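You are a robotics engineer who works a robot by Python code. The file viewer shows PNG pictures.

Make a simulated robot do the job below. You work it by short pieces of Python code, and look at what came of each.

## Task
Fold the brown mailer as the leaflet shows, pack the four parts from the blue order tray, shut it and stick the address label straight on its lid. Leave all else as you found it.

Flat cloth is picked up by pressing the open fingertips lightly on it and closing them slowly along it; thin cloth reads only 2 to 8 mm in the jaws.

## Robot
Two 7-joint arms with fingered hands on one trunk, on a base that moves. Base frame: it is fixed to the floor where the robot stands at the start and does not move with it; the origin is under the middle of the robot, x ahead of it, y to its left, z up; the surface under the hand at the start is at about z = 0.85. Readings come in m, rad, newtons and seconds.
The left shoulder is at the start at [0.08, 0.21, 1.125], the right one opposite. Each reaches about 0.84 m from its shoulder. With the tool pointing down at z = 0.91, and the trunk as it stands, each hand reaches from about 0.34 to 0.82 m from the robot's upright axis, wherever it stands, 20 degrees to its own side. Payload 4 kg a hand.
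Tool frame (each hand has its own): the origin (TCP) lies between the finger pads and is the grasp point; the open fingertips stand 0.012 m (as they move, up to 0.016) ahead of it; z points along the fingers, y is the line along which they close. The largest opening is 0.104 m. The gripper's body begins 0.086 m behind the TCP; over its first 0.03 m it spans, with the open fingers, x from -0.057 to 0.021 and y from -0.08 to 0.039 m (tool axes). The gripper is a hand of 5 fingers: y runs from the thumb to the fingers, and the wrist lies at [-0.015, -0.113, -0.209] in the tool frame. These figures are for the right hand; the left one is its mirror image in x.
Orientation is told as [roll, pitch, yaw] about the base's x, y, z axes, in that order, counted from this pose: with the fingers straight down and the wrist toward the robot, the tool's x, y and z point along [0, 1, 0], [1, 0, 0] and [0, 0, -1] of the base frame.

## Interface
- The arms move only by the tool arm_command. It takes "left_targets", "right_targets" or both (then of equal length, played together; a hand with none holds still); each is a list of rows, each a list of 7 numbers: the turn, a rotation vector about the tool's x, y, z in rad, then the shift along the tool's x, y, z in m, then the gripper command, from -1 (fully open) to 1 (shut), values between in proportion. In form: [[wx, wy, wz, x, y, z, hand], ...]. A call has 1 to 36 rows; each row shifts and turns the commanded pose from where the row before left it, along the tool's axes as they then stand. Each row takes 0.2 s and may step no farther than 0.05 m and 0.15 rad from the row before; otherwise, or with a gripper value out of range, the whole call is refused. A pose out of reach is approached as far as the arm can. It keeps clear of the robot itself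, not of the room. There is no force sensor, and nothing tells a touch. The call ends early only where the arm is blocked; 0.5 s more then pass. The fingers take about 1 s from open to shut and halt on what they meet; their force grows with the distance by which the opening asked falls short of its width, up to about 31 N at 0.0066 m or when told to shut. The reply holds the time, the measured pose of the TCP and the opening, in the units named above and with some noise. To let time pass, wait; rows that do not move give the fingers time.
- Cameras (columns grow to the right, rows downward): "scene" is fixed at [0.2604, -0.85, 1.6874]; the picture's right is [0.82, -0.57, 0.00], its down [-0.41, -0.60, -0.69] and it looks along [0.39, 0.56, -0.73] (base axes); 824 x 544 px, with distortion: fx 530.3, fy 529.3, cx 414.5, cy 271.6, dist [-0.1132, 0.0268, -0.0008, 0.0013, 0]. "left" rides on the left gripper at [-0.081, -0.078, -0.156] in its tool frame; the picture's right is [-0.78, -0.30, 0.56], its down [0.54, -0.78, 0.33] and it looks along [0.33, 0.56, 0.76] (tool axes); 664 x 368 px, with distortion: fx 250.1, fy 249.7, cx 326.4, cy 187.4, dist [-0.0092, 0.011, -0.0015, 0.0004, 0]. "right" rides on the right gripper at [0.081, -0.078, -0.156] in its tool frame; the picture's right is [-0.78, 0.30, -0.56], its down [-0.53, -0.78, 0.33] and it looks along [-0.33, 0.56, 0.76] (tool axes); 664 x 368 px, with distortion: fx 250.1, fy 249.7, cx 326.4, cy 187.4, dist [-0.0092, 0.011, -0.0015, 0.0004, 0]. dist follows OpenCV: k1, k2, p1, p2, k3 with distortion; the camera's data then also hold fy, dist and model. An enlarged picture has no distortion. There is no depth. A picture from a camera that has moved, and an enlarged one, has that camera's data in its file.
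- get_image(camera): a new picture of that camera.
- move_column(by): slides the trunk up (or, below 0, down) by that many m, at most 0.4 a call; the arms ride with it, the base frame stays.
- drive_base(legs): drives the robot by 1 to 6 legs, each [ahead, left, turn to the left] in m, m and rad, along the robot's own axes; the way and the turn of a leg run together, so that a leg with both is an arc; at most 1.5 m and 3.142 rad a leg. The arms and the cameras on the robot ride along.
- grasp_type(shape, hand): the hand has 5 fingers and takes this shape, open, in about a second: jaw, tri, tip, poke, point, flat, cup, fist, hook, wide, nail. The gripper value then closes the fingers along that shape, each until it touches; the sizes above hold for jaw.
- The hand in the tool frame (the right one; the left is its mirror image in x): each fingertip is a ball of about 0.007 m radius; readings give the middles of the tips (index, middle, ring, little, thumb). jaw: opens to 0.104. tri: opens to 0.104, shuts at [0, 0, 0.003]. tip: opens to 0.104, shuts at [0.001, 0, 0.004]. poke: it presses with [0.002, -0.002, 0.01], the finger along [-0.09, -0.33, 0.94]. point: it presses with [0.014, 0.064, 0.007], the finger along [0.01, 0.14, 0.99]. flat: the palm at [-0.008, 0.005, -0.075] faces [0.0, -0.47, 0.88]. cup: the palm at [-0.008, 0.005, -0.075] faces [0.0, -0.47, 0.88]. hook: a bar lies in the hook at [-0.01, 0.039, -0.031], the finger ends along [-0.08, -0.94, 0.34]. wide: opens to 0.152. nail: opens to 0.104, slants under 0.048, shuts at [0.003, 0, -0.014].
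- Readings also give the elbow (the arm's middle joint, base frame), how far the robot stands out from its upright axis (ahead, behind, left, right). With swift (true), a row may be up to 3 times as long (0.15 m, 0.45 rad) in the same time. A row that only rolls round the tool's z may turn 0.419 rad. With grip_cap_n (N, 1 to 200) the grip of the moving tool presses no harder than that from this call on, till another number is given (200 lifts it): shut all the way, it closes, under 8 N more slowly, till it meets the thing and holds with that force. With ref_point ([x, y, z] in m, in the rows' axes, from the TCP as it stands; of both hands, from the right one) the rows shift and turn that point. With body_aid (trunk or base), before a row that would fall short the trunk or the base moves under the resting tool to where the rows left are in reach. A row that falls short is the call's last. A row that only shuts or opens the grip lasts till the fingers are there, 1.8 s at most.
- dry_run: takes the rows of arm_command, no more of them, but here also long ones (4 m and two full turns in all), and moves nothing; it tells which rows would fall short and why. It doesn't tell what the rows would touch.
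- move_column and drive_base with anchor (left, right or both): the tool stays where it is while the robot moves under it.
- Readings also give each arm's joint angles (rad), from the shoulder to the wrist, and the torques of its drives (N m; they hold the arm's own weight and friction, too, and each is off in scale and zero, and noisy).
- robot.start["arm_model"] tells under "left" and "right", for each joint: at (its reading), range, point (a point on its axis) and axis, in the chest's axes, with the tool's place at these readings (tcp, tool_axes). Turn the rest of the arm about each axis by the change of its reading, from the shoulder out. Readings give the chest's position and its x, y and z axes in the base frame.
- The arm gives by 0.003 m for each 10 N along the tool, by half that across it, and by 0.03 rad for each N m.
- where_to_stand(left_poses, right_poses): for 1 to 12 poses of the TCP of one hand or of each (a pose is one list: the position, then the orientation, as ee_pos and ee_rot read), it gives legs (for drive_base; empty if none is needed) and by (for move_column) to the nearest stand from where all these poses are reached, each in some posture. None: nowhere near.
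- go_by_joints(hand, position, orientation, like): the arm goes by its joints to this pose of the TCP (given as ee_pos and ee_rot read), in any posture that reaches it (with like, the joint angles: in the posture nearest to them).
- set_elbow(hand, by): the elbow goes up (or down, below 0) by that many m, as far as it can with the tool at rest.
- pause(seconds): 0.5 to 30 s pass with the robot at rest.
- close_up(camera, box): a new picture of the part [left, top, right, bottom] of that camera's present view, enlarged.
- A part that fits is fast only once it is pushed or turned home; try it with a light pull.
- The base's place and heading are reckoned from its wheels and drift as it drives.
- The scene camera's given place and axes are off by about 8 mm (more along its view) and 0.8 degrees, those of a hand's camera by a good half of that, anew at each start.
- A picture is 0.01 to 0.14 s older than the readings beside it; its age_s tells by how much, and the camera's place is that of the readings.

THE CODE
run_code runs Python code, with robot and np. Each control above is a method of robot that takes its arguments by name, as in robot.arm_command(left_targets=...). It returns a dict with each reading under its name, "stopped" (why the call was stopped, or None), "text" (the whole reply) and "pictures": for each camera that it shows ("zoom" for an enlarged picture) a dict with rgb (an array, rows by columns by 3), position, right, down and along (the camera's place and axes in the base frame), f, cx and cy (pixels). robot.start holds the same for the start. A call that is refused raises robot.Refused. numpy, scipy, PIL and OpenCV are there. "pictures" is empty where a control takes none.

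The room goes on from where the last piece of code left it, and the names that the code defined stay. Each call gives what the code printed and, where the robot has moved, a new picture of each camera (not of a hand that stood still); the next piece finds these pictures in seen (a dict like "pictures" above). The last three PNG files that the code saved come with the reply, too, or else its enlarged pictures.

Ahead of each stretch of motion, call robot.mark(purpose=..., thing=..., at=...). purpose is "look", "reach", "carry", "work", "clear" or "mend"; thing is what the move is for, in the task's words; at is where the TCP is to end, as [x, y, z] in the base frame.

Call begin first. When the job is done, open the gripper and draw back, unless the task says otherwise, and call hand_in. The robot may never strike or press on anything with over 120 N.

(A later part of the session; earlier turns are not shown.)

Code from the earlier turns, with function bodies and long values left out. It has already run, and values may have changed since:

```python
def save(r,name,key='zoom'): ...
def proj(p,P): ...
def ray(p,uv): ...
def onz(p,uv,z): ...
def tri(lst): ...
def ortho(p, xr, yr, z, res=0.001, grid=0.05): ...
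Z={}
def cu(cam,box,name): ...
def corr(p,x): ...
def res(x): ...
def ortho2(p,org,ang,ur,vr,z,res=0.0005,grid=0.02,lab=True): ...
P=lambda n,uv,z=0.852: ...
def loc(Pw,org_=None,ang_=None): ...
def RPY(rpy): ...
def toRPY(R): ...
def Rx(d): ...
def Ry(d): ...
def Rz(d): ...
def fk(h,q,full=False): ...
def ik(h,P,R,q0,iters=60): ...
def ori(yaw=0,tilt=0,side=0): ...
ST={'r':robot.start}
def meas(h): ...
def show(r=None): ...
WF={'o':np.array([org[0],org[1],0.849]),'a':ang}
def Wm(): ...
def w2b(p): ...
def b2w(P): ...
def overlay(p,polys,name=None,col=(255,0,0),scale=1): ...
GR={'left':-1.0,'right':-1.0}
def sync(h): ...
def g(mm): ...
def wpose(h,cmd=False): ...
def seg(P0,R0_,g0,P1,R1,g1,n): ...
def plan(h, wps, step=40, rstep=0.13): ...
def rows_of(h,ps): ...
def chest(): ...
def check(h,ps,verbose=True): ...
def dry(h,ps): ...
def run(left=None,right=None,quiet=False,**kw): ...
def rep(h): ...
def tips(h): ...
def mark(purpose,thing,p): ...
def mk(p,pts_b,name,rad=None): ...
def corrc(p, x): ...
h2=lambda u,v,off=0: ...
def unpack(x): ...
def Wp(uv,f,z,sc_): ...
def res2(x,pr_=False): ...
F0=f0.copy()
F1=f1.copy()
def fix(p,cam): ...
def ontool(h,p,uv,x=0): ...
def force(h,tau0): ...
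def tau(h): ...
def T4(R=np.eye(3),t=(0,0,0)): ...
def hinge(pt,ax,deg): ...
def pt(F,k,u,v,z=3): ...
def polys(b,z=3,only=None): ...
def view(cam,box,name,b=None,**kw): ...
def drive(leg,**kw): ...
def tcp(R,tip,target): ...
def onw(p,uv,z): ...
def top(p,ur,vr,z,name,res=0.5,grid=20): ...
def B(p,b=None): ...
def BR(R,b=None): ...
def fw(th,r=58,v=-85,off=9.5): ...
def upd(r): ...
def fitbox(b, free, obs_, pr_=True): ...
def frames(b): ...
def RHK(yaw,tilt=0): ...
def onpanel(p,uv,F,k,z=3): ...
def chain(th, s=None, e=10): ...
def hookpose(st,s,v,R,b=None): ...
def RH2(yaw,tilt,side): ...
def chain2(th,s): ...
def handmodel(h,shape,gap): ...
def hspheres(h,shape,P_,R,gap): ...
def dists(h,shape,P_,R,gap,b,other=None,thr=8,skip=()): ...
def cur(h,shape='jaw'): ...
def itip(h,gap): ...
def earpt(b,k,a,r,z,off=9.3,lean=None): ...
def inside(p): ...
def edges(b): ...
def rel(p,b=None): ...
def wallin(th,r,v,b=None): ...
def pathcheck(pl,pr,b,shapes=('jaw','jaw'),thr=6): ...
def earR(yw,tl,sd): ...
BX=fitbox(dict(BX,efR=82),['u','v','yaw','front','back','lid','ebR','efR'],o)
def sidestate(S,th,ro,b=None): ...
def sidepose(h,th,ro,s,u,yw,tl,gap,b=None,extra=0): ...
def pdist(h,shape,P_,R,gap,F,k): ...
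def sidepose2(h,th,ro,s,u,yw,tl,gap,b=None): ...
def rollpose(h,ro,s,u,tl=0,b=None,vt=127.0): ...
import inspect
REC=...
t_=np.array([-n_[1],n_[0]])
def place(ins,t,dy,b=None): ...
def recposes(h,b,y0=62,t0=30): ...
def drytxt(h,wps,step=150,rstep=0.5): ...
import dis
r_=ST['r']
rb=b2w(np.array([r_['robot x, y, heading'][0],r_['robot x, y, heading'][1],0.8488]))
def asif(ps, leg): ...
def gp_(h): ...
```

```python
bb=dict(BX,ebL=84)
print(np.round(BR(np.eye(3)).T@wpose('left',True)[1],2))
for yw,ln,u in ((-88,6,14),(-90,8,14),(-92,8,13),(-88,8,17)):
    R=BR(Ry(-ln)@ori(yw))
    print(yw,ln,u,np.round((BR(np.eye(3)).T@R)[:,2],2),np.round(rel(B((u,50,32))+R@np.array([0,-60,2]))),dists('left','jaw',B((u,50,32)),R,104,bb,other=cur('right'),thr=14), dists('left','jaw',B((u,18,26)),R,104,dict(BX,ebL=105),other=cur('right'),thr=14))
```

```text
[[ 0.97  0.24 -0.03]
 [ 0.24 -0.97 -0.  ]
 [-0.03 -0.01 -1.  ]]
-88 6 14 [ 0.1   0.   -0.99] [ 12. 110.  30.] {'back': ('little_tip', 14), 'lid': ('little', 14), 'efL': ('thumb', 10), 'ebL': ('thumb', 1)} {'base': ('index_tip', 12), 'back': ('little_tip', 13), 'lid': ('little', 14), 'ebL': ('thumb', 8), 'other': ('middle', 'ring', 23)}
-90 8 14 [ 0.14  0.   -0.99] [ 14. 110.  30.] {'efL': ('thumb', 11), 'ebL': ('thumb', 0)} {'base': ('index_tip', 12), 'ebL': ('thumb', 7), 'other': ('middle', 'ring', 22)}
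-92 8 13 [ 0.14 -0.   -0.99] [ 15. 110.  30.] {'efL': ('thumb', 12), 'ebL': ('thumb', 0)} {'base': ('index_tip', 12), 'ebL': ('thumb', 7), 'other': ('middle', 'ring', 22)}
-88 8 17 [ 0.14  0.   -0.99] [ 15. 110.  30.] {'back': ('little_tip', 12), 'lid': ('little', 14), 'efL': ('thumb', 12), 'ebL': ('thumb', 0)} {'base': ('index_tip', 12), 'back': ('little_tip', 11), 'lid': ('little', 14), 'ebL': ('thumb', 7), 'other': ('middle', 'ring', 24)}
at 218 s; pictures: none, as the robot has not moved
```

```python
Rn=BR(Ry(-8)@ori(-88))
mark('work','mailer back-left corner flap',B((20,53,32)))
w1=[(B((5,19,22)),BR(Ry(-4)@ori(-80)),-1,1),(B((19,18,28)),Rn,-1,2),(B((20,38,31)),Rn,-1,1),(B((20,53,32)),Rn,-1,1),(B((20,53,33)),Rn,-1,1)]
w2=[(B((18,46,66)),Rn,-1,1),(B((8,52,108)),BR(Ry(-6)@ori(-85)),-1,1),(B((-20,110,135)),BR(Ry(-3)@ori(-78,5)),-1),(np.array([-316,325,135.]),ori(-66,15),-1)]
for p,R,*_ in w1+w2: print(dists('left','jaw',p,R,104,dict(BX,ebL=84),other=cur('right'),thr=12))
print(drytxt('left',w1+w2,40,0.13))
run(plan('left',w1),None)
view('right',[300,0,450,130],'r3',dict(BX,ebL=84))
view('left',[150,220,450,368],'l4',dict(BX,ebL=84))
```

```text
{'base': ('thumb_tip', 8), 'bench': ('thumb_tip', 11)}
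{'back': ('little_tip', 9), 'lid': ('little', 12), 'other': ('middle', 'ring', 24)}
{'back': ('little_tip', 9), 'lid': ('little', 11), 'ebL': ('thumb', 12)}
{'back': ('little_tip', 9), 'lid': ('little', 11), 'ebL': ('thumb', -3)}
{'back': ('little_tip', 9), 'lid': ('little', 10), 'ebL': ('thumb', -3)}
{'lid': ('little', 11), 'ebL': ('thumb_tip', 5)}
{}
{}
{}
left dry: every row is in reach
left at [-177.1   11.8   31.8] err [-0.  -1.  -1.2] rot err [-0.1 -0.   0.2] gap 100.6 q [ 0.62  1.3  -1.43  1.63  1.61 -1.13 -0.74]
at 221 s; pictures: scene, left, r3.png, l4.png
```

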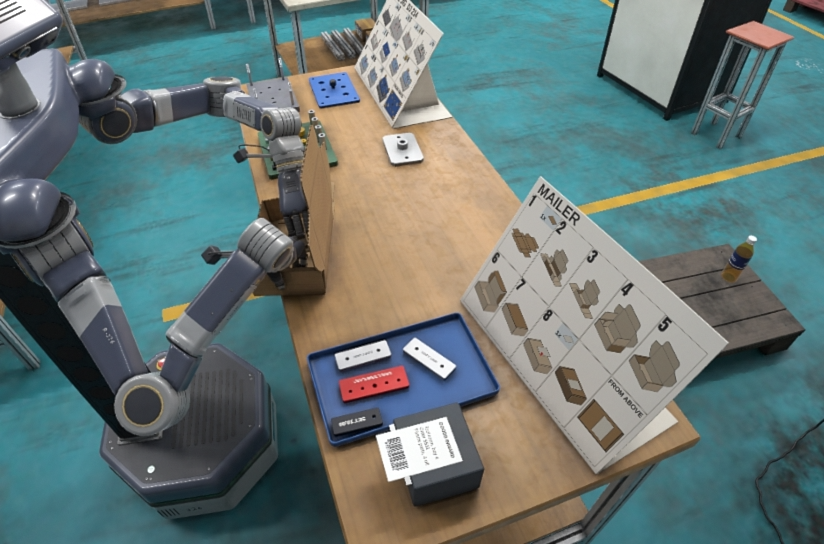

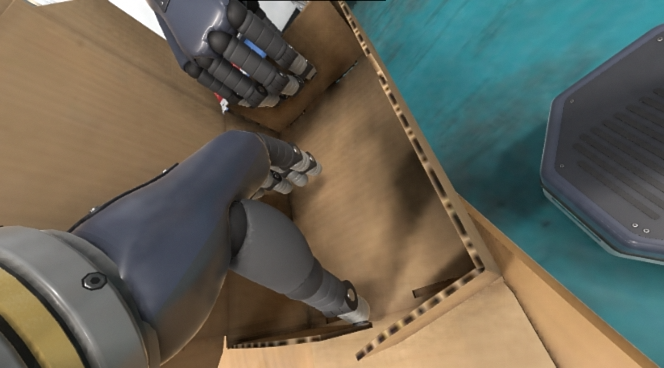

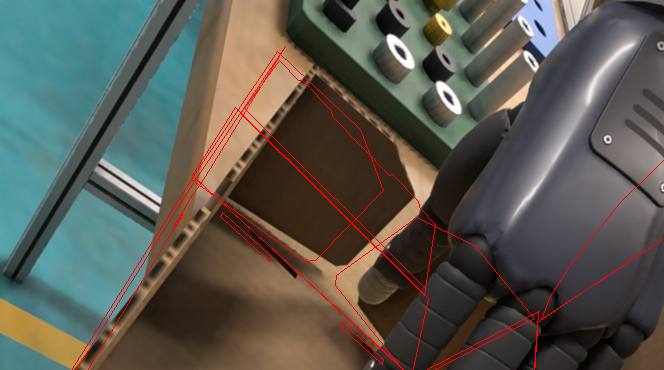

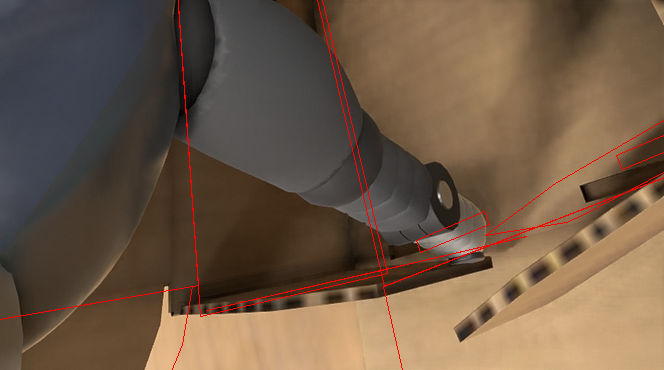

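```python
view('left',[200,200,520,368],'l4')
view('right',[300,0,450,130],'r3')
view('left',[230,0,450,150],'l2')
rep('right')
```

```text
right at [-221.5 -149.4   41.8] err [ 2.7 -0.1 -1.2] rot err [-0.1  0.1  0.3] gap 12.0 q [ 0.92  1.04 -1.18  1.78  1.55 -1.56 -0.75]
at 221 s; pictures: l4.png, r3.png, l2.png
```

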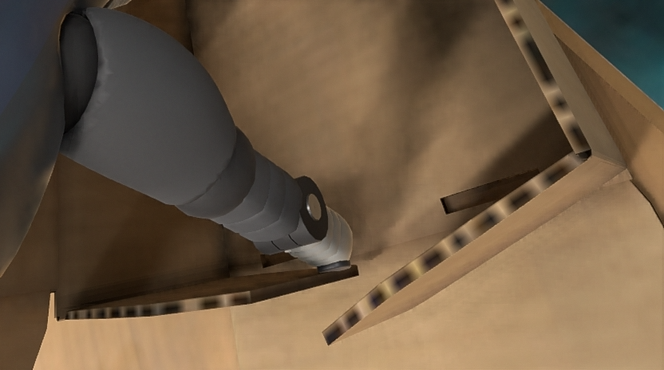

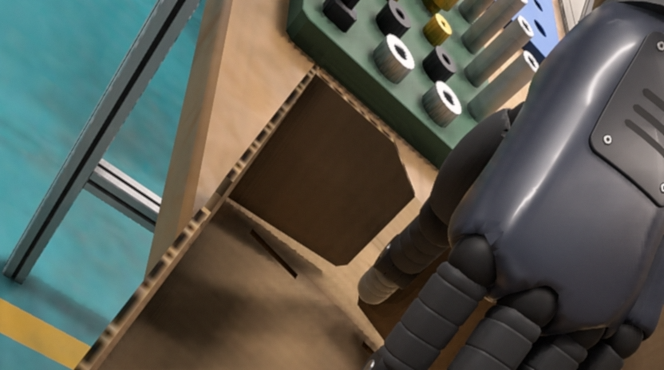

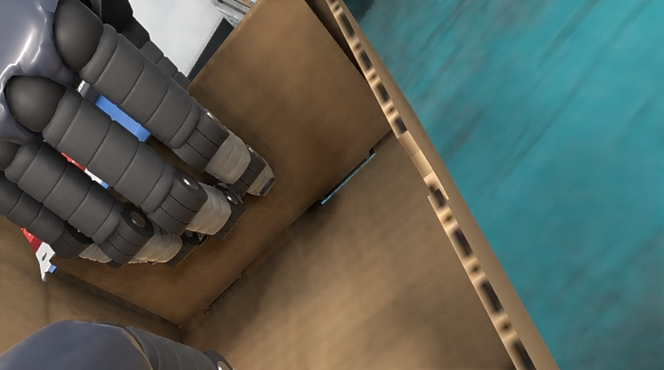

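```python
obs=[(Z['l4'],(442,198),'base',(-24,106,3)),(Z['l4'],(262,255),'base',(24,106,3)),(Z['l4'],(634,176),'sL',(-75,116.5,3)),
(Z['l4'],(594,154),'front',(-145.3,112.5,0)),(Z['r3'],(314,64),'front',(-145.3,112.5,0)),
(Z['r3'],(252,229),'base',(-55,112,3),(-55,106,3)),(Z['r3'],(297,275),'base',(-24,112,3)),
(Z['l2'],(375,155),'base',(-55,-106,3)),(Z['l2'],(323,204),'base',(-24,-106,3)),
(Z['l4'],(357,271),'ebL',(81.5,182.3,1.5)),(Z['l4'],(250,298),'ebL',(127.5,182.3,1.5)),(Z['l4'],(58,317),'ebL',(140.3,157.5,1.5)),
(Z['l4'],(326,339),'efL',(-140,157.5,1.5)),(Z['r3'],(346,264),'efL',(-81,182.3,3)),(Z['r3'],(414,195),'efL',(-127,182.3,3))]
b2=fitbox(dict(BX,ebL=86),['u','v','yaw','front','efL','ebL','roll'],obs)
view('left',[0,0,664,368],'l1',b2)
```

```text
{'u': -193.5, 'v': -35.2, 'yaw': -10.4, 'front': 85.1, 'efL': 71.2, 'ebL': 84.0, 'roll': 2.2} res [16.7 44.5 23.9 24.4  9.1  5.  11.  11.  11.5 19.6 27.8 68.5 41.5 10.6
 10.6]
at 221 s; pictures: l1.png
```

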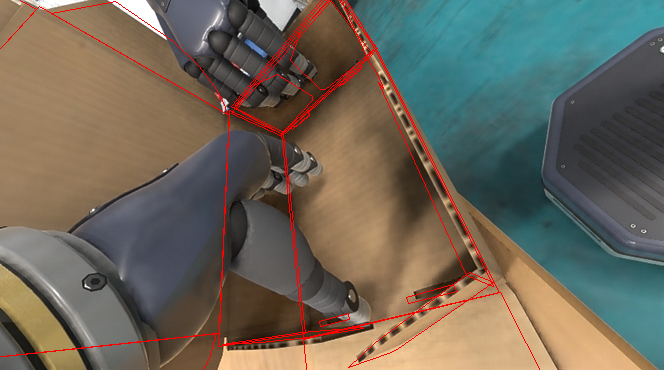

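```python
obs[11]=(Z['l4'],(58,317),'ebL',(143.3,113,1.5),(140.3,157.5,1.5))
obs[12]=(Z['l4'],(400,282),'efL',(-142.6,113,1.5),(-140,157.5,1.5))
b2=fitbox(dict(BX,ebL=86),['u','v','yaw','front','back','efL','ebL','roll','pitch'],obs)
view('left',[200,200,520,368],'l4',b2)
view('scene',[230,130,400,310],'s2',b2)
```

```text
{'u': -193.5, 'v': -36.7, 'yaw': -9.7, 'front': 86.4, 'back': 87.2, 'efL': 74.0, 'ebL': 83.6, 'roll': 0.9, 'pitch': 2.4} res [10.6 48.7 13.2  2.1  5.9  1.4  3.5  9.9  9.7  5.7  2.   2.9  0.1  0.6
  1.8]
at 221 s; pictures: l4.png, s2.png
```

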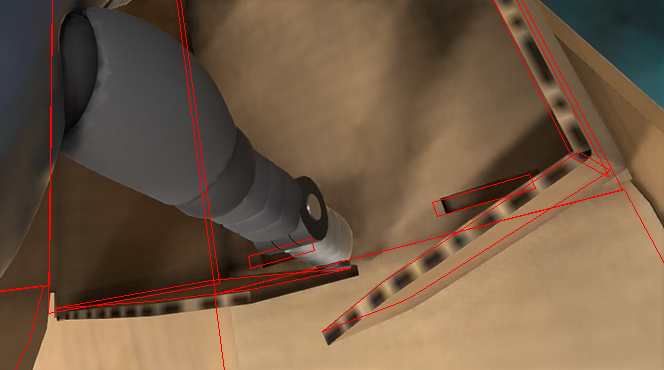

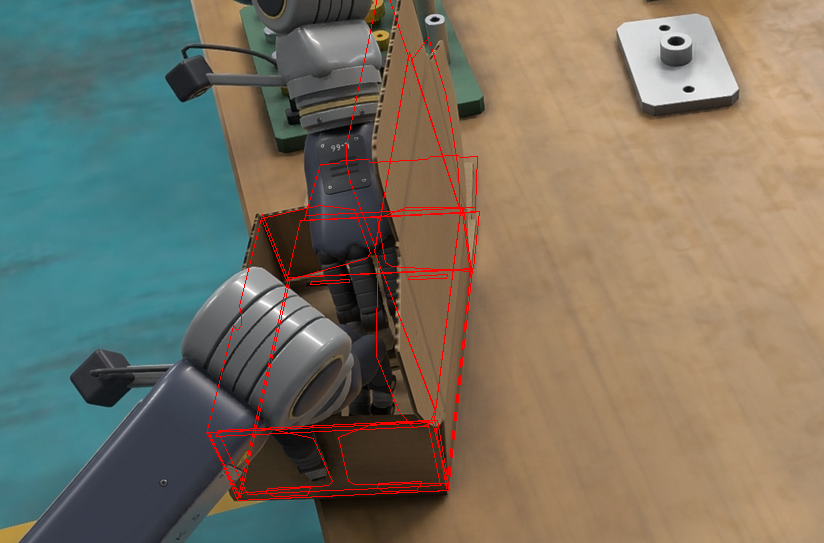

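```python
BX.update({k:b2[k] for k in ('u','v','yaw','front','efL','ebL')})
print(np.round(rel(wpose('left')[0]),1))
w2=[(B((9,43,60)),BR(Ry(-8)@ori(-84)),-1,1),(B((4,46,104)),BR(Ry(-6)@ori(-82)),-1,1),(B((-25,105,135)),BR(Ry(-3)@ori(-72,5)),-1),(np.array([-316,325,135.]),ori(-66,15),-1)]
for p,R,*_ in w2: print(dists('left','jaw',p,R,104,BX,other=cur('right'),thr=12))
mark('clear','mailer',(-316,325,135))
run(plan('left',w2),None)
```

```text
[ 8.  50.5 31.8]
{'ebL': ('thumb_tip', 11)}
{}
{}
{}
left at [-315.8  326.7  133.4] err [ 0.2  1.7 -1.6] rot err [-0.5 -0.3  0. ] gap 100.6 q [ 1.74  1.16 -1.07  1.8   2.1  -1.7  -0.99]
at 223 s; pictures: scene, left
```

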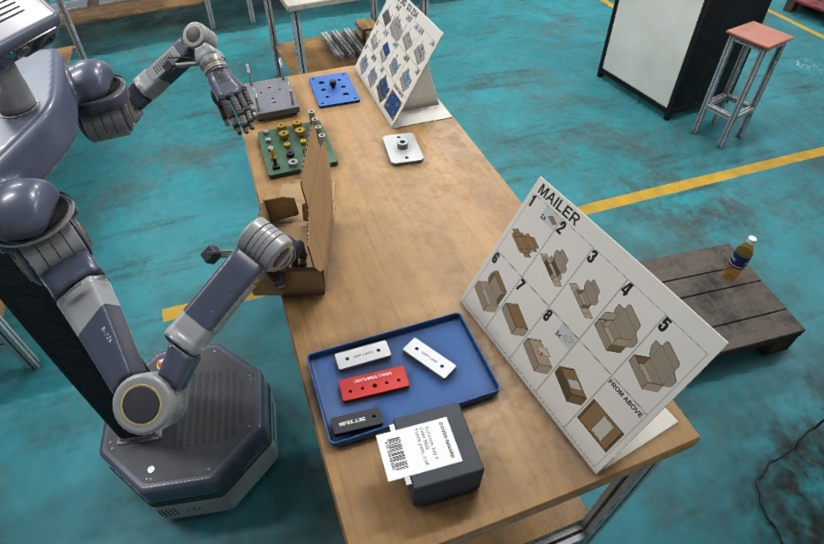

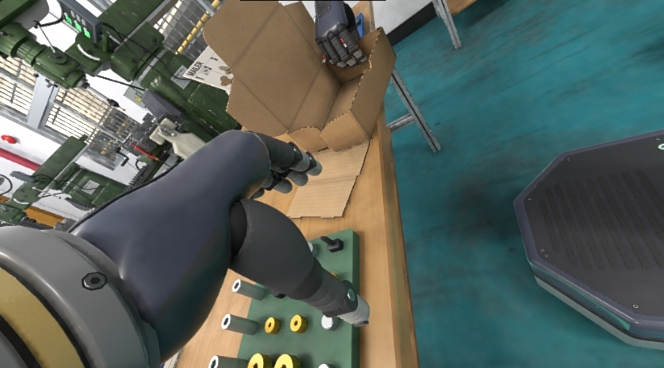

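```python
c=place(38,-15,12)
pR,RR=wpose('right',True)
hp=rel(wpose('right')[0]); hR=BR(np.eye(3)).T@RR
print(np.round(hp,1),np.round(hR,2))
ps=[(pR,RR,1),(B(hp,c),BR(hR,c),1),(B((-10,-100,100),c),BR(ori(88),c),g(60)),(B((8,-25,100),c),BR(ori(78),c),-1),(B((8,-25,8),c),BR(ori(78),c),-1)]
print(drytxt('right',asif(ps,(-5,-110,8.5))))
view('left',[290,180,400,260],'lm_l0')
view('scene',[245,110,345,190],'lm_s0')
view('scene',[290,300,510,460],'tr_s1')
```

```text
[  -9.3 -114.2   42.6] [[-1.   -0.08  0.  ]
 [-0.08  1.    0.  ]
 [ 0.    0.   -1.  ]]
right dry: every row is in reach
at 223 s; pictures: scene, lm_l0.png, lm_s0.png, tr_s1.png
```

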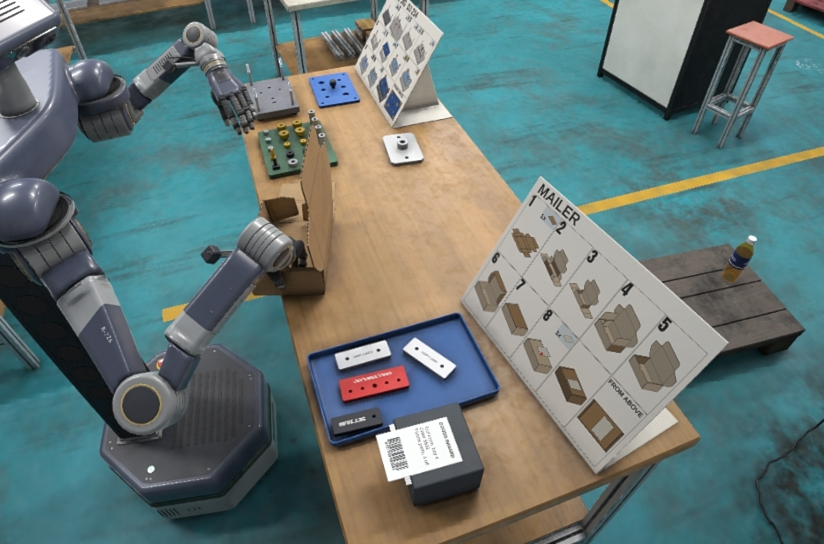

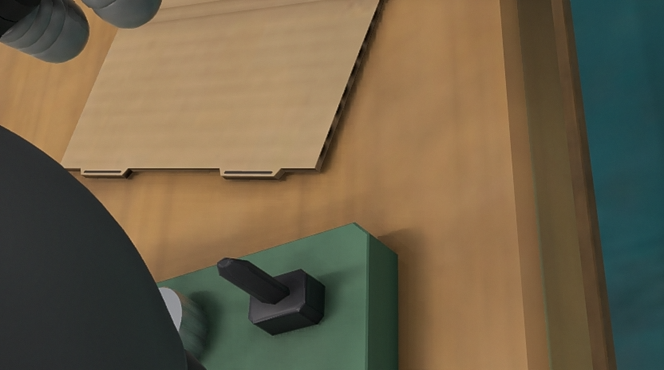

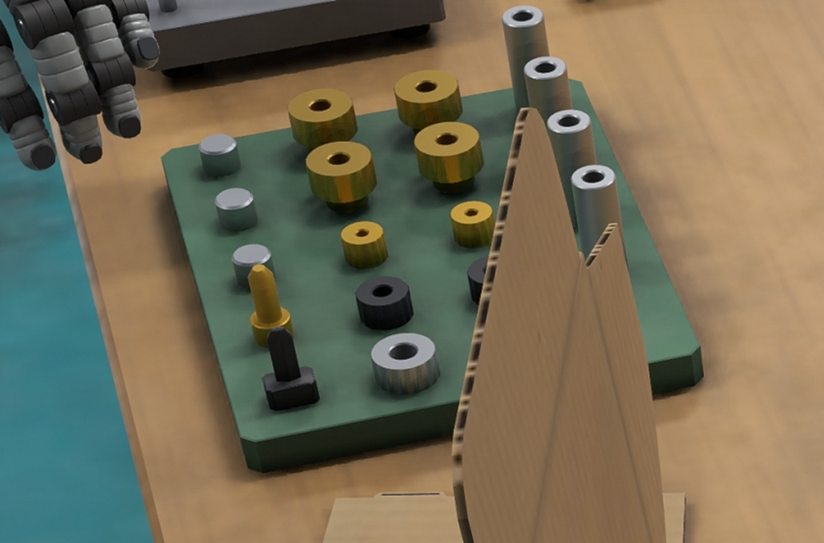

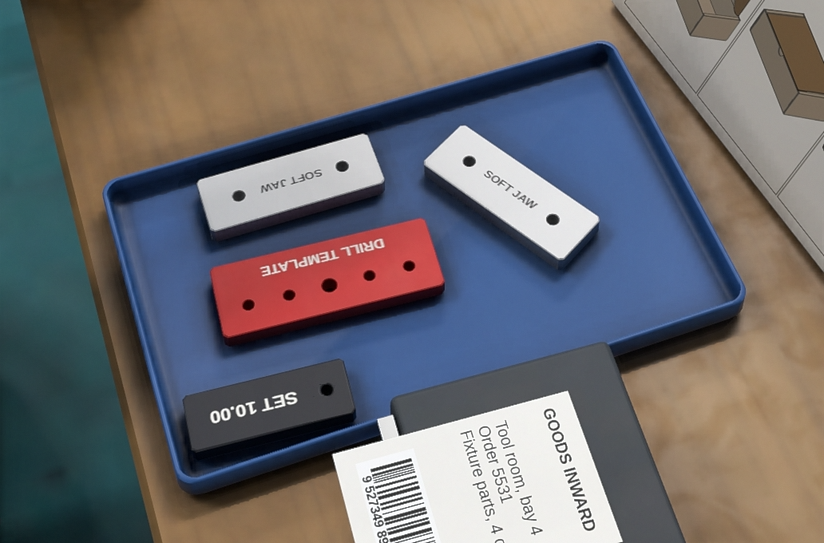

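```python
mark('reach','mailer left side panel',wpose('right')[0])
pR0,RR0=wpose('right',True)
r=upd(robot.drive_base(legs=[[-0.013,-0.110,float(np.radians(8.5))]],anchor='right'))
print(ST['r']['stopped'],ST['r']['robot x, y, heading'])
for h in ('left','right'): sync(h); rep(h)
print(np.round(pR0,1),GR)
```

```text
None [0.0796, 0.088, -0.266]
left at [-373.8  262.1  133.1] err [0. 0. 0.] rot err [0. 0. 0.] gap 100.6 q [ 1.74  1.16 -1.07  1.8   2.1  -1.7  -0.99]
right at [-222.9 -146.2   41.5] err [0. 0. 0.] rot err [0. 0. 0.] gap 10.0 q [ 0.84  1.03 -1.22  1.88  1.4  -1.45 -0.46]
[-224.2 -149.3   43. ] {'left': np.float64(-1.0), 'right': np.float64(1.0)}
at 226 s; pictures: scene, left
```

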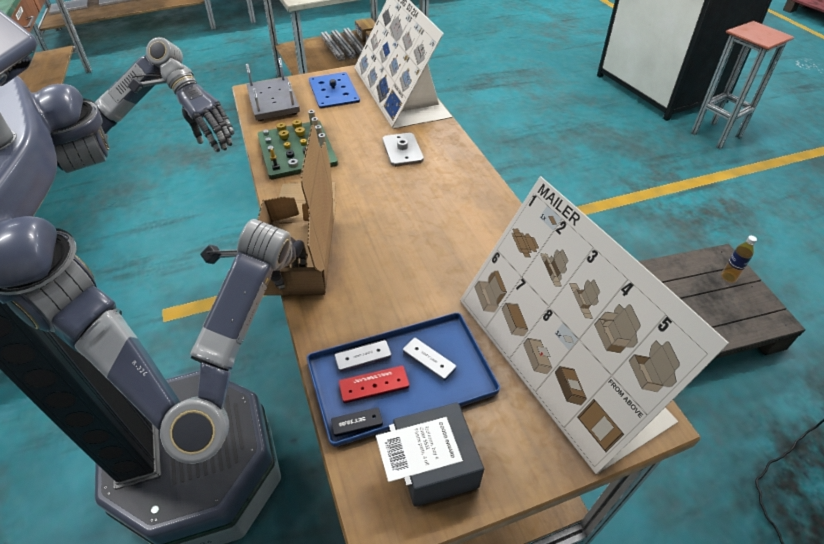

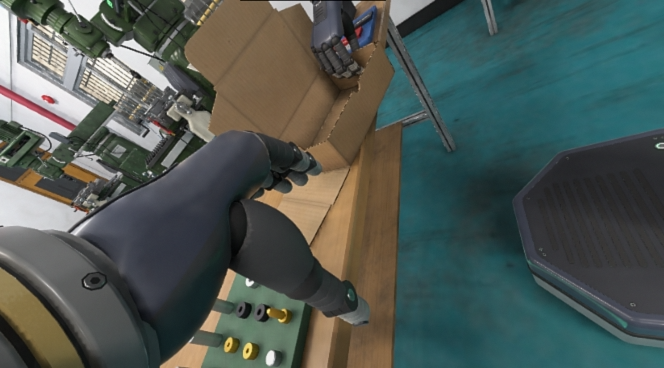

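```python
view('left',[190,250,330,368],'lm_l1')
view('right',[0,0,664,368],'r1')
view('left',[290,0,430,170],'l2')
```

```text
at 226 s; pictures: lm_l1.png, r1.png, l2.png
```

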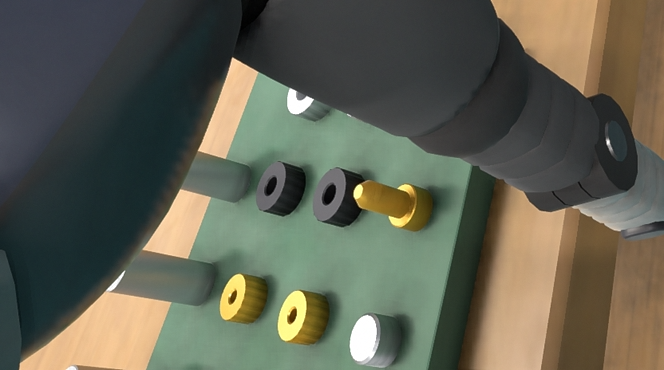

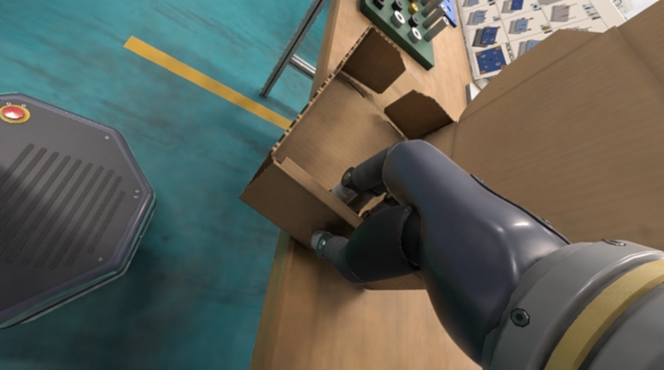

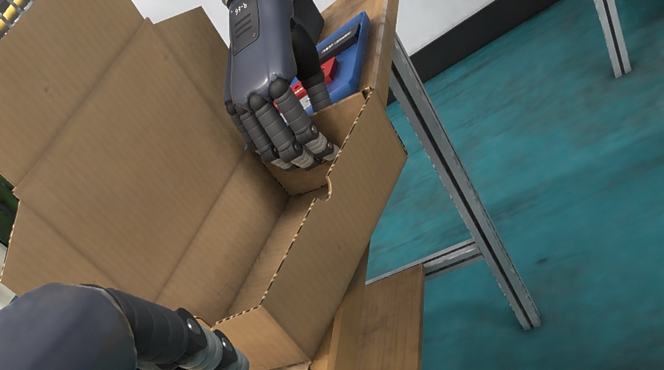

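```python
view('right',[330,0,460,80],'lm_r1')
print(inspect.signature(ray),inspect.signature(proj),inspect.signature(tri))
print(ray(Z['lm_r1'],(300,100)), proj(Z['lm_r1'],np.array([0.5,0.3,0.85])))
```

```text
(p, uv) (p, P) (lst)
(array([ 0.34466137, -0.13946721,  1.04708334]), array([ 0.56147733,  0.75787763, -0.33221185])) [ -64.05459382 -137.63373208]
at 226 s; pictures: lm_r1.png
```

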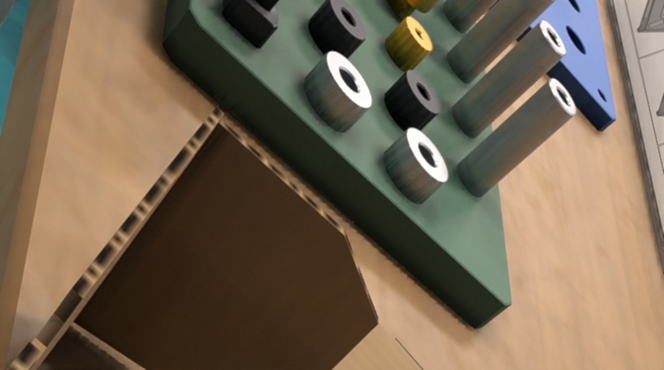

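```python
from scipy.optimize import least_squares
LM=[ # (fixed views, new views)
([(Z['lm_s0'],(383,291))],[(Z['lm_l1'],(329,196)),(Z['lm_r1'],(348,17))]),
([(Z['lm_s0'],(363,233))],[(Z['lm_l1'],(293,316))]),
([(Z['lm_s0'],(471,212))],[(Z['lm_l1'],(232,297)),(Z['lm_r1'],(418,33))]),
([(Z['lm_s0'],(261,268))],[(Z['lm_l1'],(360,195))]),
([(Z['lm_s0'],(252,256))],[(Z['lm_l1'],(364,339))]),
([(Z['lm_s0'],(404,352)),(Z['r3'],(402,57))],[(Z['lm_l1'],(300,95)),(Z['lm_r1'],(348,79))]),
([(Z['lm_s0'],(594,177)),(Z['r3'],(531,65))],[(Z['lm_r1'],(563,97))]),
([(Z['lm_s0'],(570,122))],[(Z['lm_r1'],(553,38))]),
]
piv=WF['o'].copy()
def mv(P,x):  # old odometry frame -> new odometry frame
    return Rz(x[2])@(P-piv)+piv+np.array([x[0],x[1],0])/1000
def res(x):
    out=[]
    for i,(a,n) in enumerate(LM):
        P=x[3+3*i:6+3*i]
        for p,uv in a:
            o,d=ray(p,uv); w=P-o; out+=list((w-d*(w@d))*1000)
        for p,uv in n:
            o,d=ray(p,uv); w=mv(P,x)-o; out+=list((w-d*(w@d))*1000)
    out+=[x[0]/8,x[1]/8,x[2]/0.3]
    return np.array(out)
x0=np.r_[0,0,0,np.concatenate([w2b(onw(a[0][0],a[0][1],30)) for a,n in LM])]
s=least_squares(res,x0); print(np.round(s.x[:3],2),np.round(np.abs(s.fun).max(),2),np.round(np.sqrt(np.mean(s.fun**2)),2))
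for i in range(len(LM)): print(np.round(b2w(s.x[3+3*i:6+3*i]),1))
```

```text
[10.04  8.23  0.39] 14.34 2.72
[-193.5  333.9   28.1]
[-200.1  378.1   28.2]
[-154.8  384.6   28.6]
[-238.9  327.5   48.6]
[-245.7  371.4   27.6]
[-181.4  293.6   32.7]
[-100.8  346.9   62.9]
[-108.   393.    62.3]
at 226 s; pictures: none, as the robot has not moved
```

```python
def showres(x):
    for i,(a,n) in enumerate(LM):
        P=x[3+3*i:6+3*i]; L=[]
        for p,uv in a:
            o,d=ray(p,uv); w=P-o; L.append(round(np.linalg.norm(w-d*(w@d))*1000,1))
        L.append('|')
        for p,uv in n:
            o,d=ray(p,uv); w=mv(P,x)-o; L.append(round(np.linalg.norm(w-d*(w@d))*1000,1))
        print(i,L,np.round(b2w(P),1))
showres(s.x)
s=least_squares(res,x0,loss='soft_l1',f_scale=0.7); print(np.round(s.x[:3],2)); showres(s.x)
```

```text
0 [np.float64(1.7), '|', np.float64(1.6), np.float64(0.1)] [-193.5  333.9   28.1]
1 [np.float64(1.7), '|', np.float64(1.7)] [-200.1  378.1   28.2]
2 [np.float64(1.6), '|', np.float64(1.3), np.float64(0.4)] [-154.8  384.6   28.6]
3 [np.float64(2.0), '|', np.float64(2.0)] [-238.9  327.5   48.6]
4 [np.float64(1.2), '|', np.float64(1.2)] [-245.7  371.4   27.6]
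5 [np.float64(6.7), np.float64(4.6), '|', np.float64(17.8), np.float64(8.2)] [-181.4  293.6   32.7]
6 [np.float64(1.4), np.float64(1.6), '|', np.float64(1.1)] [-100.8  346.9   62.9]
7 [np.float64(0.5), '|', np.float64(0.5)] [-108.   393.    62.3]
[ 3.55  5.19 -0.06]
0 [np.float64(0.4), '|', np.float64(0.5), np.float64(0.9)] [-192.5  336.9   27.9]
1 [np.float64(0.4), '|', np.float64(0.4)] [-199.7  381.    27.8]
2 [np.float64(0.5), '|', np.float64(0.3), np.float64(0.7)] [-154.   387.9   28.4]
3 [np.float64(0.6), '|', np.float64(0.6)] [-238.4  330.2   48.4]
4 [np.float64(0.1), '|', np.float64(0.1)] [-245.2  374.    27.3]
5 [np.float64(3.8), np.float64(3.5), '|', np.float64(24.8), np.float64(1.2)] [-183.2  296.8   27. ]
6 [np.float64(1.1), np.float64(1.7), '|', np.float64(0.4)] [-101.1  346.4   63.5]
7 [np.float64(0.2), '|', np.float64(0.2)] [-108.1  391.5   63.4]
at 226 s; pictures: none, as the robot has not moved
```

```python
LM[5]=([(Z['lm_s0'],(404,352))],[(Z['lm_r1'],(348,79))])
LM.append(([(Z['tr_s1'],(186,483))],[(Z['l2'],(364,16))]))
x0=np.r_[0,0,0,np.concatenate([w2b(onw(a[0][0],a[0][1],25)) for a,n in LM])]
s=least_squares(res,x0,loss='soft_l1',f_scale=0.7); print(np.round(s.x[:3],2)); showres(s.x)
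```

```text
[5.22 4.5  0.16]
0 [np.float64(0.3), '|', np.float64(0.5), np.float64(0.9)] [-192.7  337.6   27.7]
1 [np.float64(0.2), '|', np.float64(0.2)] [-199.7  381.8   27.4]
2 [np.float64(0.4), '|', np.float64(0.3), np.float64(0.7)] [-154.1  388.5   28.2]
3 [np.float64(0.5), '|', np.float64(0.5)] [-238.4  331.1   47.9]
4 [np.float64(0.2), '|', np.float64(0.2)] [-245.2  375.    26.8]
5 [np.float64(0.1), '|', np.float64(0.1)] [-186.3  291.6   28.3]
6 [np.float64(0.8), np.float64(2.1), '|', np.float64(0.5)] [-101.2  347.1   63.3]
7 [np.float64(0.1), '|', np.float64(0.1)] [-108.2  391.9   63.3]
8 [np.float64(0.1), '|', np.float64(0.1)] [-157.4 -505.1   12.7]
at 226 s; pictures: none, as the robot has not moved
```

```python
x=s.x[:3].copy()
o_new=mv(WF['o'],x); WF['o']=o_new; WF['a']=WF['a']+np.radians(x[2])
F1=np.array([WF['o'][0],WF['o'][1],WF['a']])
print('Wm' in globals(), type(Wm))
for h in ('left','right'): rep(h)
view('scene',[230,130,400,310],'s2',BX)
view('right',[220,0,480,260],'r2',BX)
view('left',[180,0,430,260],'l2',BX)
```

```text
True <class 'function'>
left at [-376.1  257.   133.1] err [0. 0. 0.] rot err [0. 0. 0.] gap 100.6 q [ 1.74  1.16 -1.07  1.8   2.1  -1.7  -0.99]
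right at [-226.3 -151.7   41.5] err [0. 0. 0.] rot err [0. 0. 0.] gap 10.0 q [ 0.84  1.03 -1.22  1.88  1.4  -1.45 -0.46]
at 226 s; pictures: s2.png, r2.png, l2.png
```

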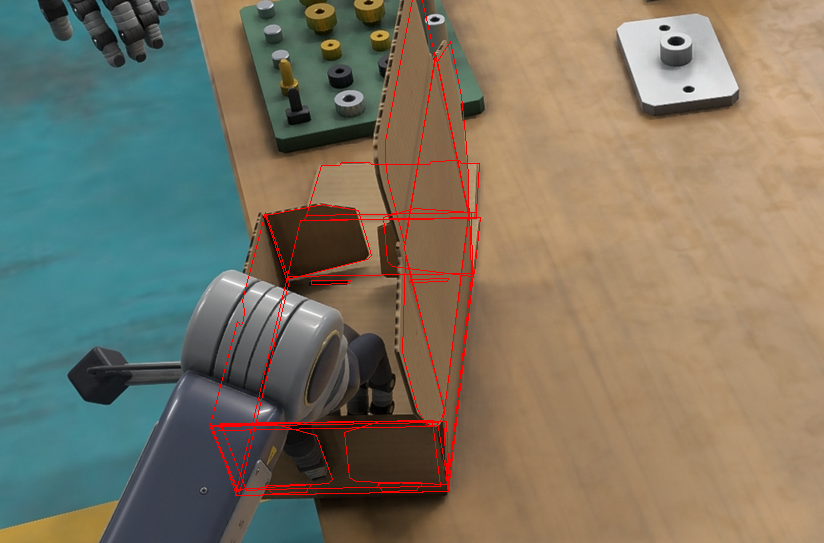

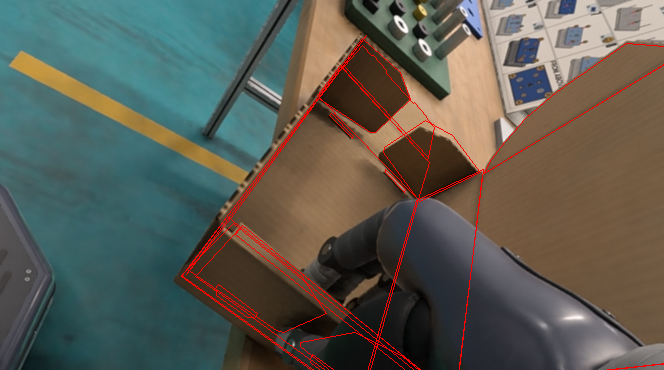

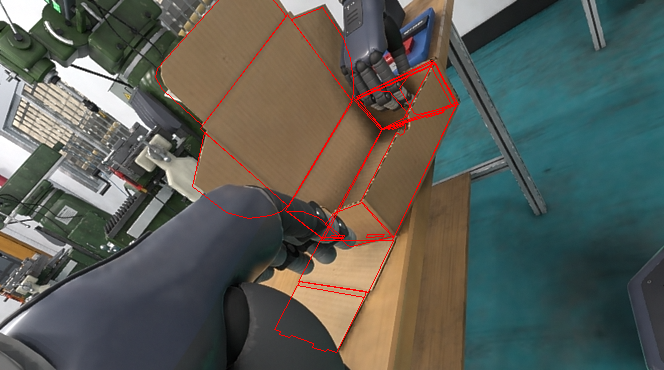

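```python
BX['u']-=1.5; BX['v']-=2
pR,RR=wpose('right',True)
hp=rel(pR); hR=BR(np.eye(3)).T@RR; print(np.round(hp,1))
c=place(38,-15,13)
wps=[]
for f in np.linspace(0,1,7)[1:]:
    bb=dict(BX,u=BX['u']+(c['u']-BX['u'])*f,v=BX['v']+(c['v']-BX['v'])*f,yaw=BX['yaw']+(c['yaw']-BX['yaw'])*f)
    wps.append((B(hp+[0,0,1.0],bb),BR(hR,bb),1.0,1))
wps.append(wps[-1])
mark('carry','mailer',wps[-1][0])
run(None,plan('right',wps))
BX.update({k:c[k] for k in ('u','v','yaw')})
view('scene',[215,130,385,310],'s2',BX)
view('left',[180,0,480,300],'l2',BX)
```

```text
[ -11.9 -116.7   41.5]
right at [-175.6 -159.5   42.5] err [-0.1 -0.4  0. ] rot err [ 0.1  0.1 -0. ] gap 9.7 q [ 0.62  1.17 -1.14  1.41  1.69 -1.65 -1.14]
at 228 s; pictures: scene, right, s2.png, l2.png
```

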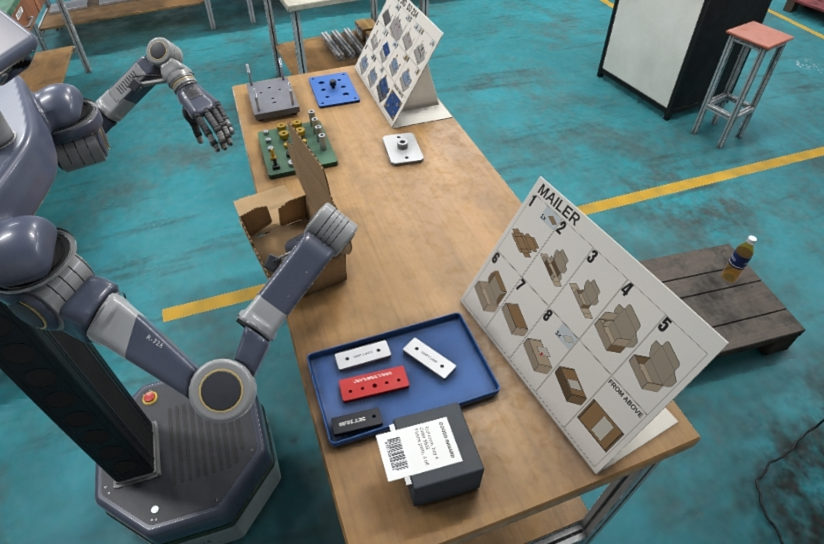

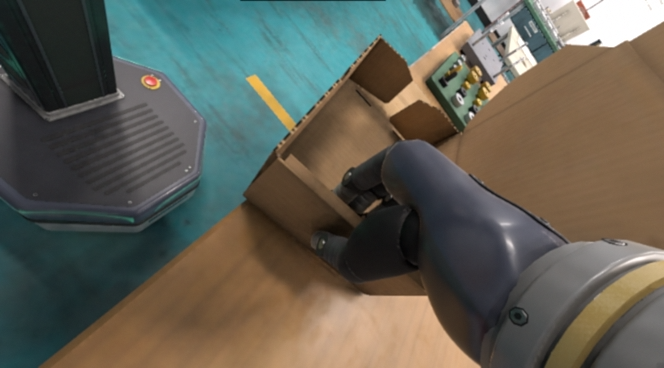

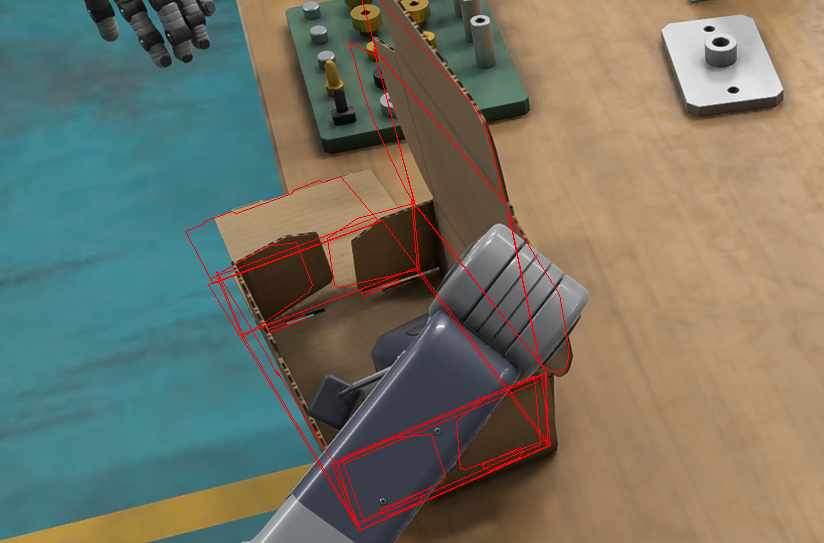

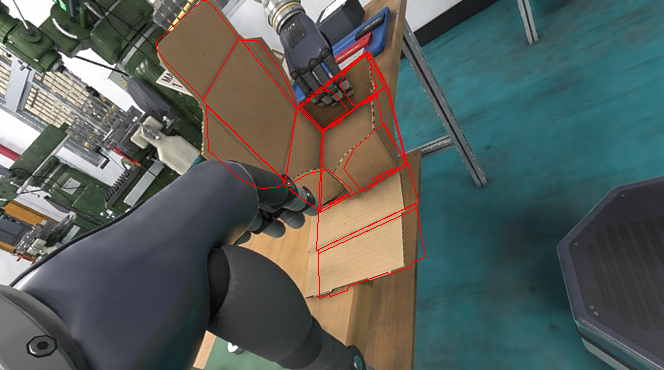

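```python
view('scene',[250,170,330,240],'s3')
view('left',[280,120,400,260],'l3')
view('scene',[290,240,370,310],'s4')
```

```text
at 228 s; pictures: s3.png, l3.png, s4.png
```

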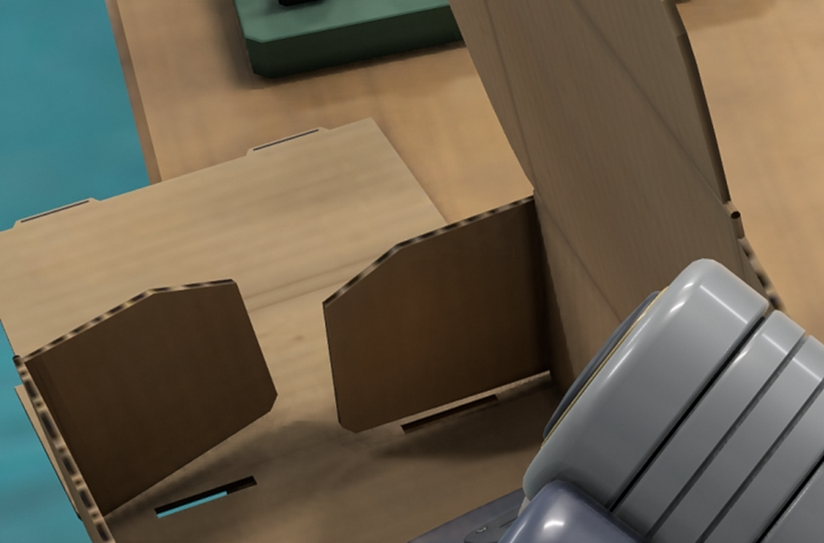

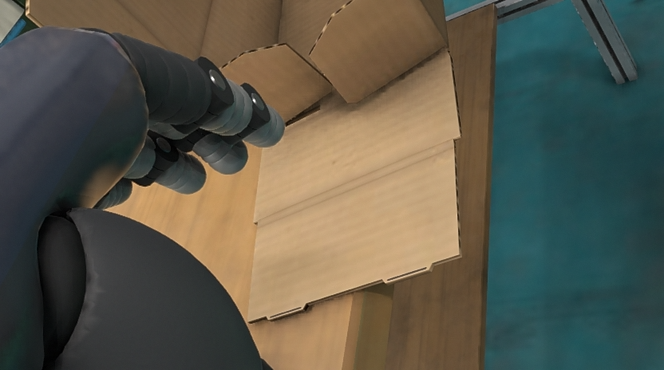

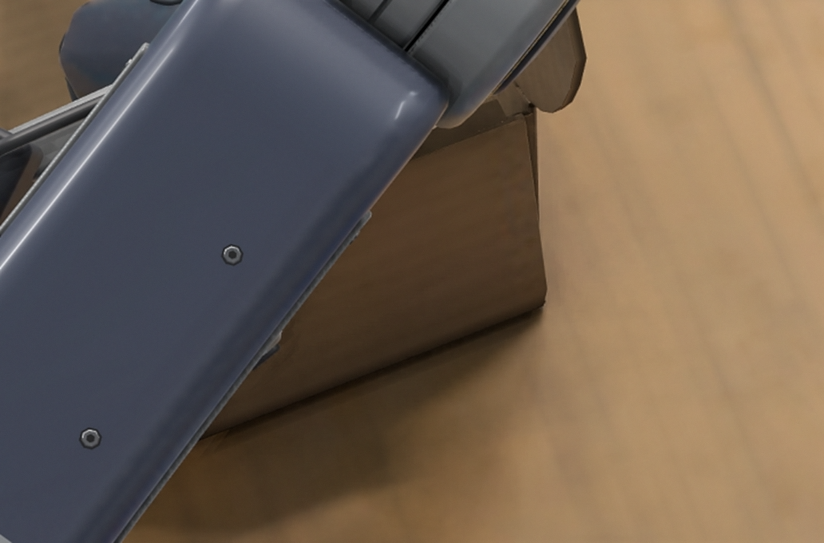

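```python
obs=[(Z['s3'],(371,118),'iL',(68.4,262,3)),(Z['s3'],(158,517),'base',(-55,106,3)),(Z['s3'],(257,484),'base',(-24,106,3)),(Z['s3'],(404,433),'base',(24,106,3)),(Z['s3'],(497,401),'base',(55,106,3)),
(Z['l3'],(459,256),'iL',(-68.4,262,3)),(Z['l3'],(249,320),'iL',(68.4,262,3)),(Z['l3'],(460,137),'sL',(-75.3,187.8,3)),(Z['l3'],(254,222),'sL',(75.3,187.8,3)),
(Z['s3'],(233,281),'efL',(-127,182.3,1.5)),(Z['s3'],(326,303),'ebL',(127.5,182.3,1.5)),(Z['s3'],(534,196),'back',(146,112.5,3)),(Z['s3'],(17,355),'front',(-145.3,112.5,1.5)),(Z['l3'],(347,103),'efL',(-81,182.3,0))]
b2=fitbox(BX,['u','v','yaw','front','back','efL','ebL'],obs)
BX.update({k:b2[k] for k in ('u','v','yaw','front','back','efL','ebL')})
print(inside(B((0,0,0))),inside(B((-68,262,0))),inside(B((0,262,0))))
def recfull(h,b,y0=62,t0=30,du=0):
    out=[]
    for r_ in REC:
        r_=list(r_); f=(r_[4]-62)/28; r_[4]=y0+(90-y0)*f; r_[5]=r_[5]*t0/30; r_[3]+=du*(1-f)
        out.append(sidepose2(h,*r_,b=b))
    return out
for y0,du in ((78,0),(72,-6)):
  print(y0,du)
  for p,R,gp,bb in recfull('left',BX,y0,30,du): print(np.round(p),dists('left','jaw',p,R,gp,bb,thr=15))
```

```text
{'u': -198.9, 'v': -43.9, 'yaw': 18.0, 'front': 86.1, 'back': 85.0, 'efL': 74.3, 'ebL': 94.2} res [3.6 2.9 2.2 2.3 2.8 3.1 6.2 3.  4.2 4.5 0.3 5.3 4.2 4.2]
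46.508232105771725 -63.65994054707079 3.413903278755214
78 0
[-343.  229.  -56.] {'iL': ('middle', -1), 'bench': ('little_tip', -19)}
[-343.  230.  -32.] {'iL': ('middle', -1), 'bench': ('little_tip', 5)}
[-341.  226.    3.] {'iL': ('middle', 0)}
[-333.  207.   46.] {'iL': ('middle', -1)}
[-321.  181.   77.] {'iL': ('index_tip', 0)}
[-307.  151.   97.] {'iL': ('index_tip', 0)}
[-293.  118.  109.] {'iL': ('index_tip', 0)}
[-277.   88.  112.] {'iL': ('index_tip', 0)}
[-264.   67.  107.] {'iL': ('middle_tip', 0)}
[-255.   54.   98.] {'iL': ('middle_tip', 0)}
72 -6
[-354.  224.  -54.] {'iL': ('middle', -1)}
[-354.  225.  -31.] {'iL': ('middle', -1)}
[-351.  222.    4.] {'iL': ('middle', -1)}
[-342.  203.   47.] {'iL': ('middle', -1)}
[-329.  178.   77.] {'iL': ('index_tip', 0)}
[-314.  148.   97.] {'iL': ('index_tip', 0)}
[-298.  117.  109.] {'iL': ('index_tip', 0)}
[-281.   87.  112.] {'iL': ('index_tip', 0)}
[-266.   66.  107.] {'iL': ('index_tip', 0)}
[-256.   54.   97.] {'iL': ('middle_tip', 0)}
at 228 s; pictures: none, as the robot has not moved
```

```python
Rh=BR(Ry(-2)@ori(78))
hp=rel(wpose('right',True)[0]); print(np.round(hp,1))
RRc=wpose('right',True)[1]
wr=[(B(hp+[0,2,1]),RRc,g(36),2),(B(hp+[0,4,28]),BR(ori(94)),g(44),1),(B((-10,-106,96)),BR(ori(89)),g(50),1),(B((-2,-65,100)),BR(Ry(-1)@ori(83)),g(80),1),(B((6,-28,88)),Rh,-1,1),(B((8,-25,50)),Rh,-1,1),(B((8,-25,20)),Rh,-1,1),(B((8,-25,12)),Rh,-1,1),(B((8,-25,8)),Rh,-1,1)]
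for p,R,gg,_ in wr: print('R',np.round(rel(p)),dists('right','jaw',p,R,(1-gg)*52,BX,thr=12))
rf=recfull('left',BX,72,30,-6)
p0,R0_=rf[0][0],rf[0][1]
off=lambda d: BR(np.eye(3))@np.array(d,float)
wl=[(p0+off((-14,34,90)),R0_,-1),(p0+off((-14,34,30)),R0_,-1),(p0+off((-12,30,-6)),R0_,-1)]
for p,R,gg in wl+[(p0+off((-6,15,-8)),R0_,-1),(p0+off((0,0,-6)),R0_,-1)]: print('L',np.round(p),dists('left','jaw',p,R,104,BX,thr=25))
print(drytxt('left',wl+[(p0+off((0,0,-6)),R0_,-1)]+[(p,R,g(gp)) for p,R,gp,bb in rf],60,0.2))
```

```text
[ -13.2 -116.8   42.5]
R [ -13. -115.   43.] {'iR': ('index_tip', 10)}
R [ -13. -113.   70.] {}
R [ -10. -106.   96.] {}
R [ -2. -65. 100.] {}
R [  6. -28.  88.] {'lid': ('little', 10)}
R [  8. -25.  50.] {'back': ('little_tip', 10), 'lid': ('little', 10)}
R [  8. -25.  20.] {'base': ('middle_tip', 7), 'back': ('little_tip', 8), 'lid': ('little', 12), 'bench': ('middle_tip', 10)}
R [  8. -25.  12.] {'base': ('middle_tip', -1), 'back': ('little_tip', 7), 'bench': ('middle_tip', 2)}
R [  8. -25.   8.] {'base': ('middle_tip', -5), 'back': ('little_tip', 7), 'bench': ('middle_tip', -2)}
L [-378.  252.   36.] {}
L [-378.  252.  -24.] {'iL': ('index_tip', 14)}
L [-374.  249.  -60.] {}
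L [-364.  237.  -62.] {'iL': ('middle', 16)}
L [-354.  224.  -60.] {'iL': ('middle', 2)}
left dry: every row is in reach
at 228 s; pictures: scene
```

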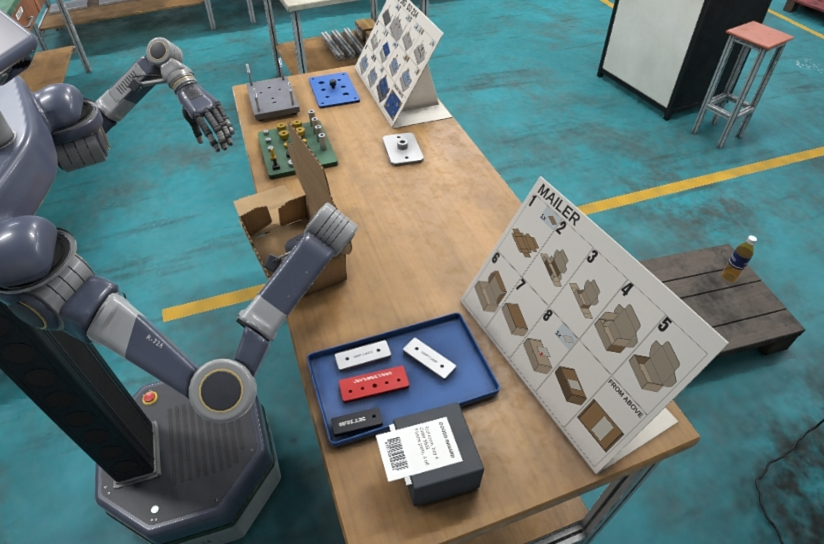

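```python
wr=[(p+off((-3,0,0)) if i>=4 else p,R,gg,n) for i,(p,R,gg,n) in enumerate(wr)]
mark('reach','mailer floor and left side panel',wr[-1][0])
pl=plan('left',wl); pr=plan('right',wr)
print(len(pl),len(pr))
run(pl,pr)
view('scene',[215,130,385,310],'s2',BX)
view('right',[230,0,480,370],'r2',BX)
```

```text
6 10
left at [-376.1  247.9  -61.1] err [-1.8 -1.2 -0.8] rot err [-0.1 -0.1 -0.1] gap 100.6 q [ 1.87  0.44 -1.08  1.53  1.59 -1.9  -1.53]
right at [-187.   -67.3   12.8] err [-0.6 -1.2  4.8] rot err [ 1.1 -0.5 -0.3] gap 97.1 q [ 0.53  1.07 -1.23  1.56  1.42 -1.3  -0.67]
Traceback (most recent call last):
  File "code128", line 7, in <module>
    view('right',[230,0,480,370],'r2',BX)
    ~~~~^^^^^^^^^^^^^^^^^^^^^^^^^^^^^^^^^
  File "code26", line 52, in view
    cu(cam,box,name); Z[name]=fix(Z[name],cam)
    ~~^^^^^^^^^^^^^^
  File "code5", line 4, in cu
    r=robot.close_up(camera=cam,box=box); save(r,name+'.png'); Z[name]=r['pictures']['zoom']; return Z[name]
Refused: 370 is not a number from 0 to 368
at 232 s; pictures: scene, right, left, s2.png
```

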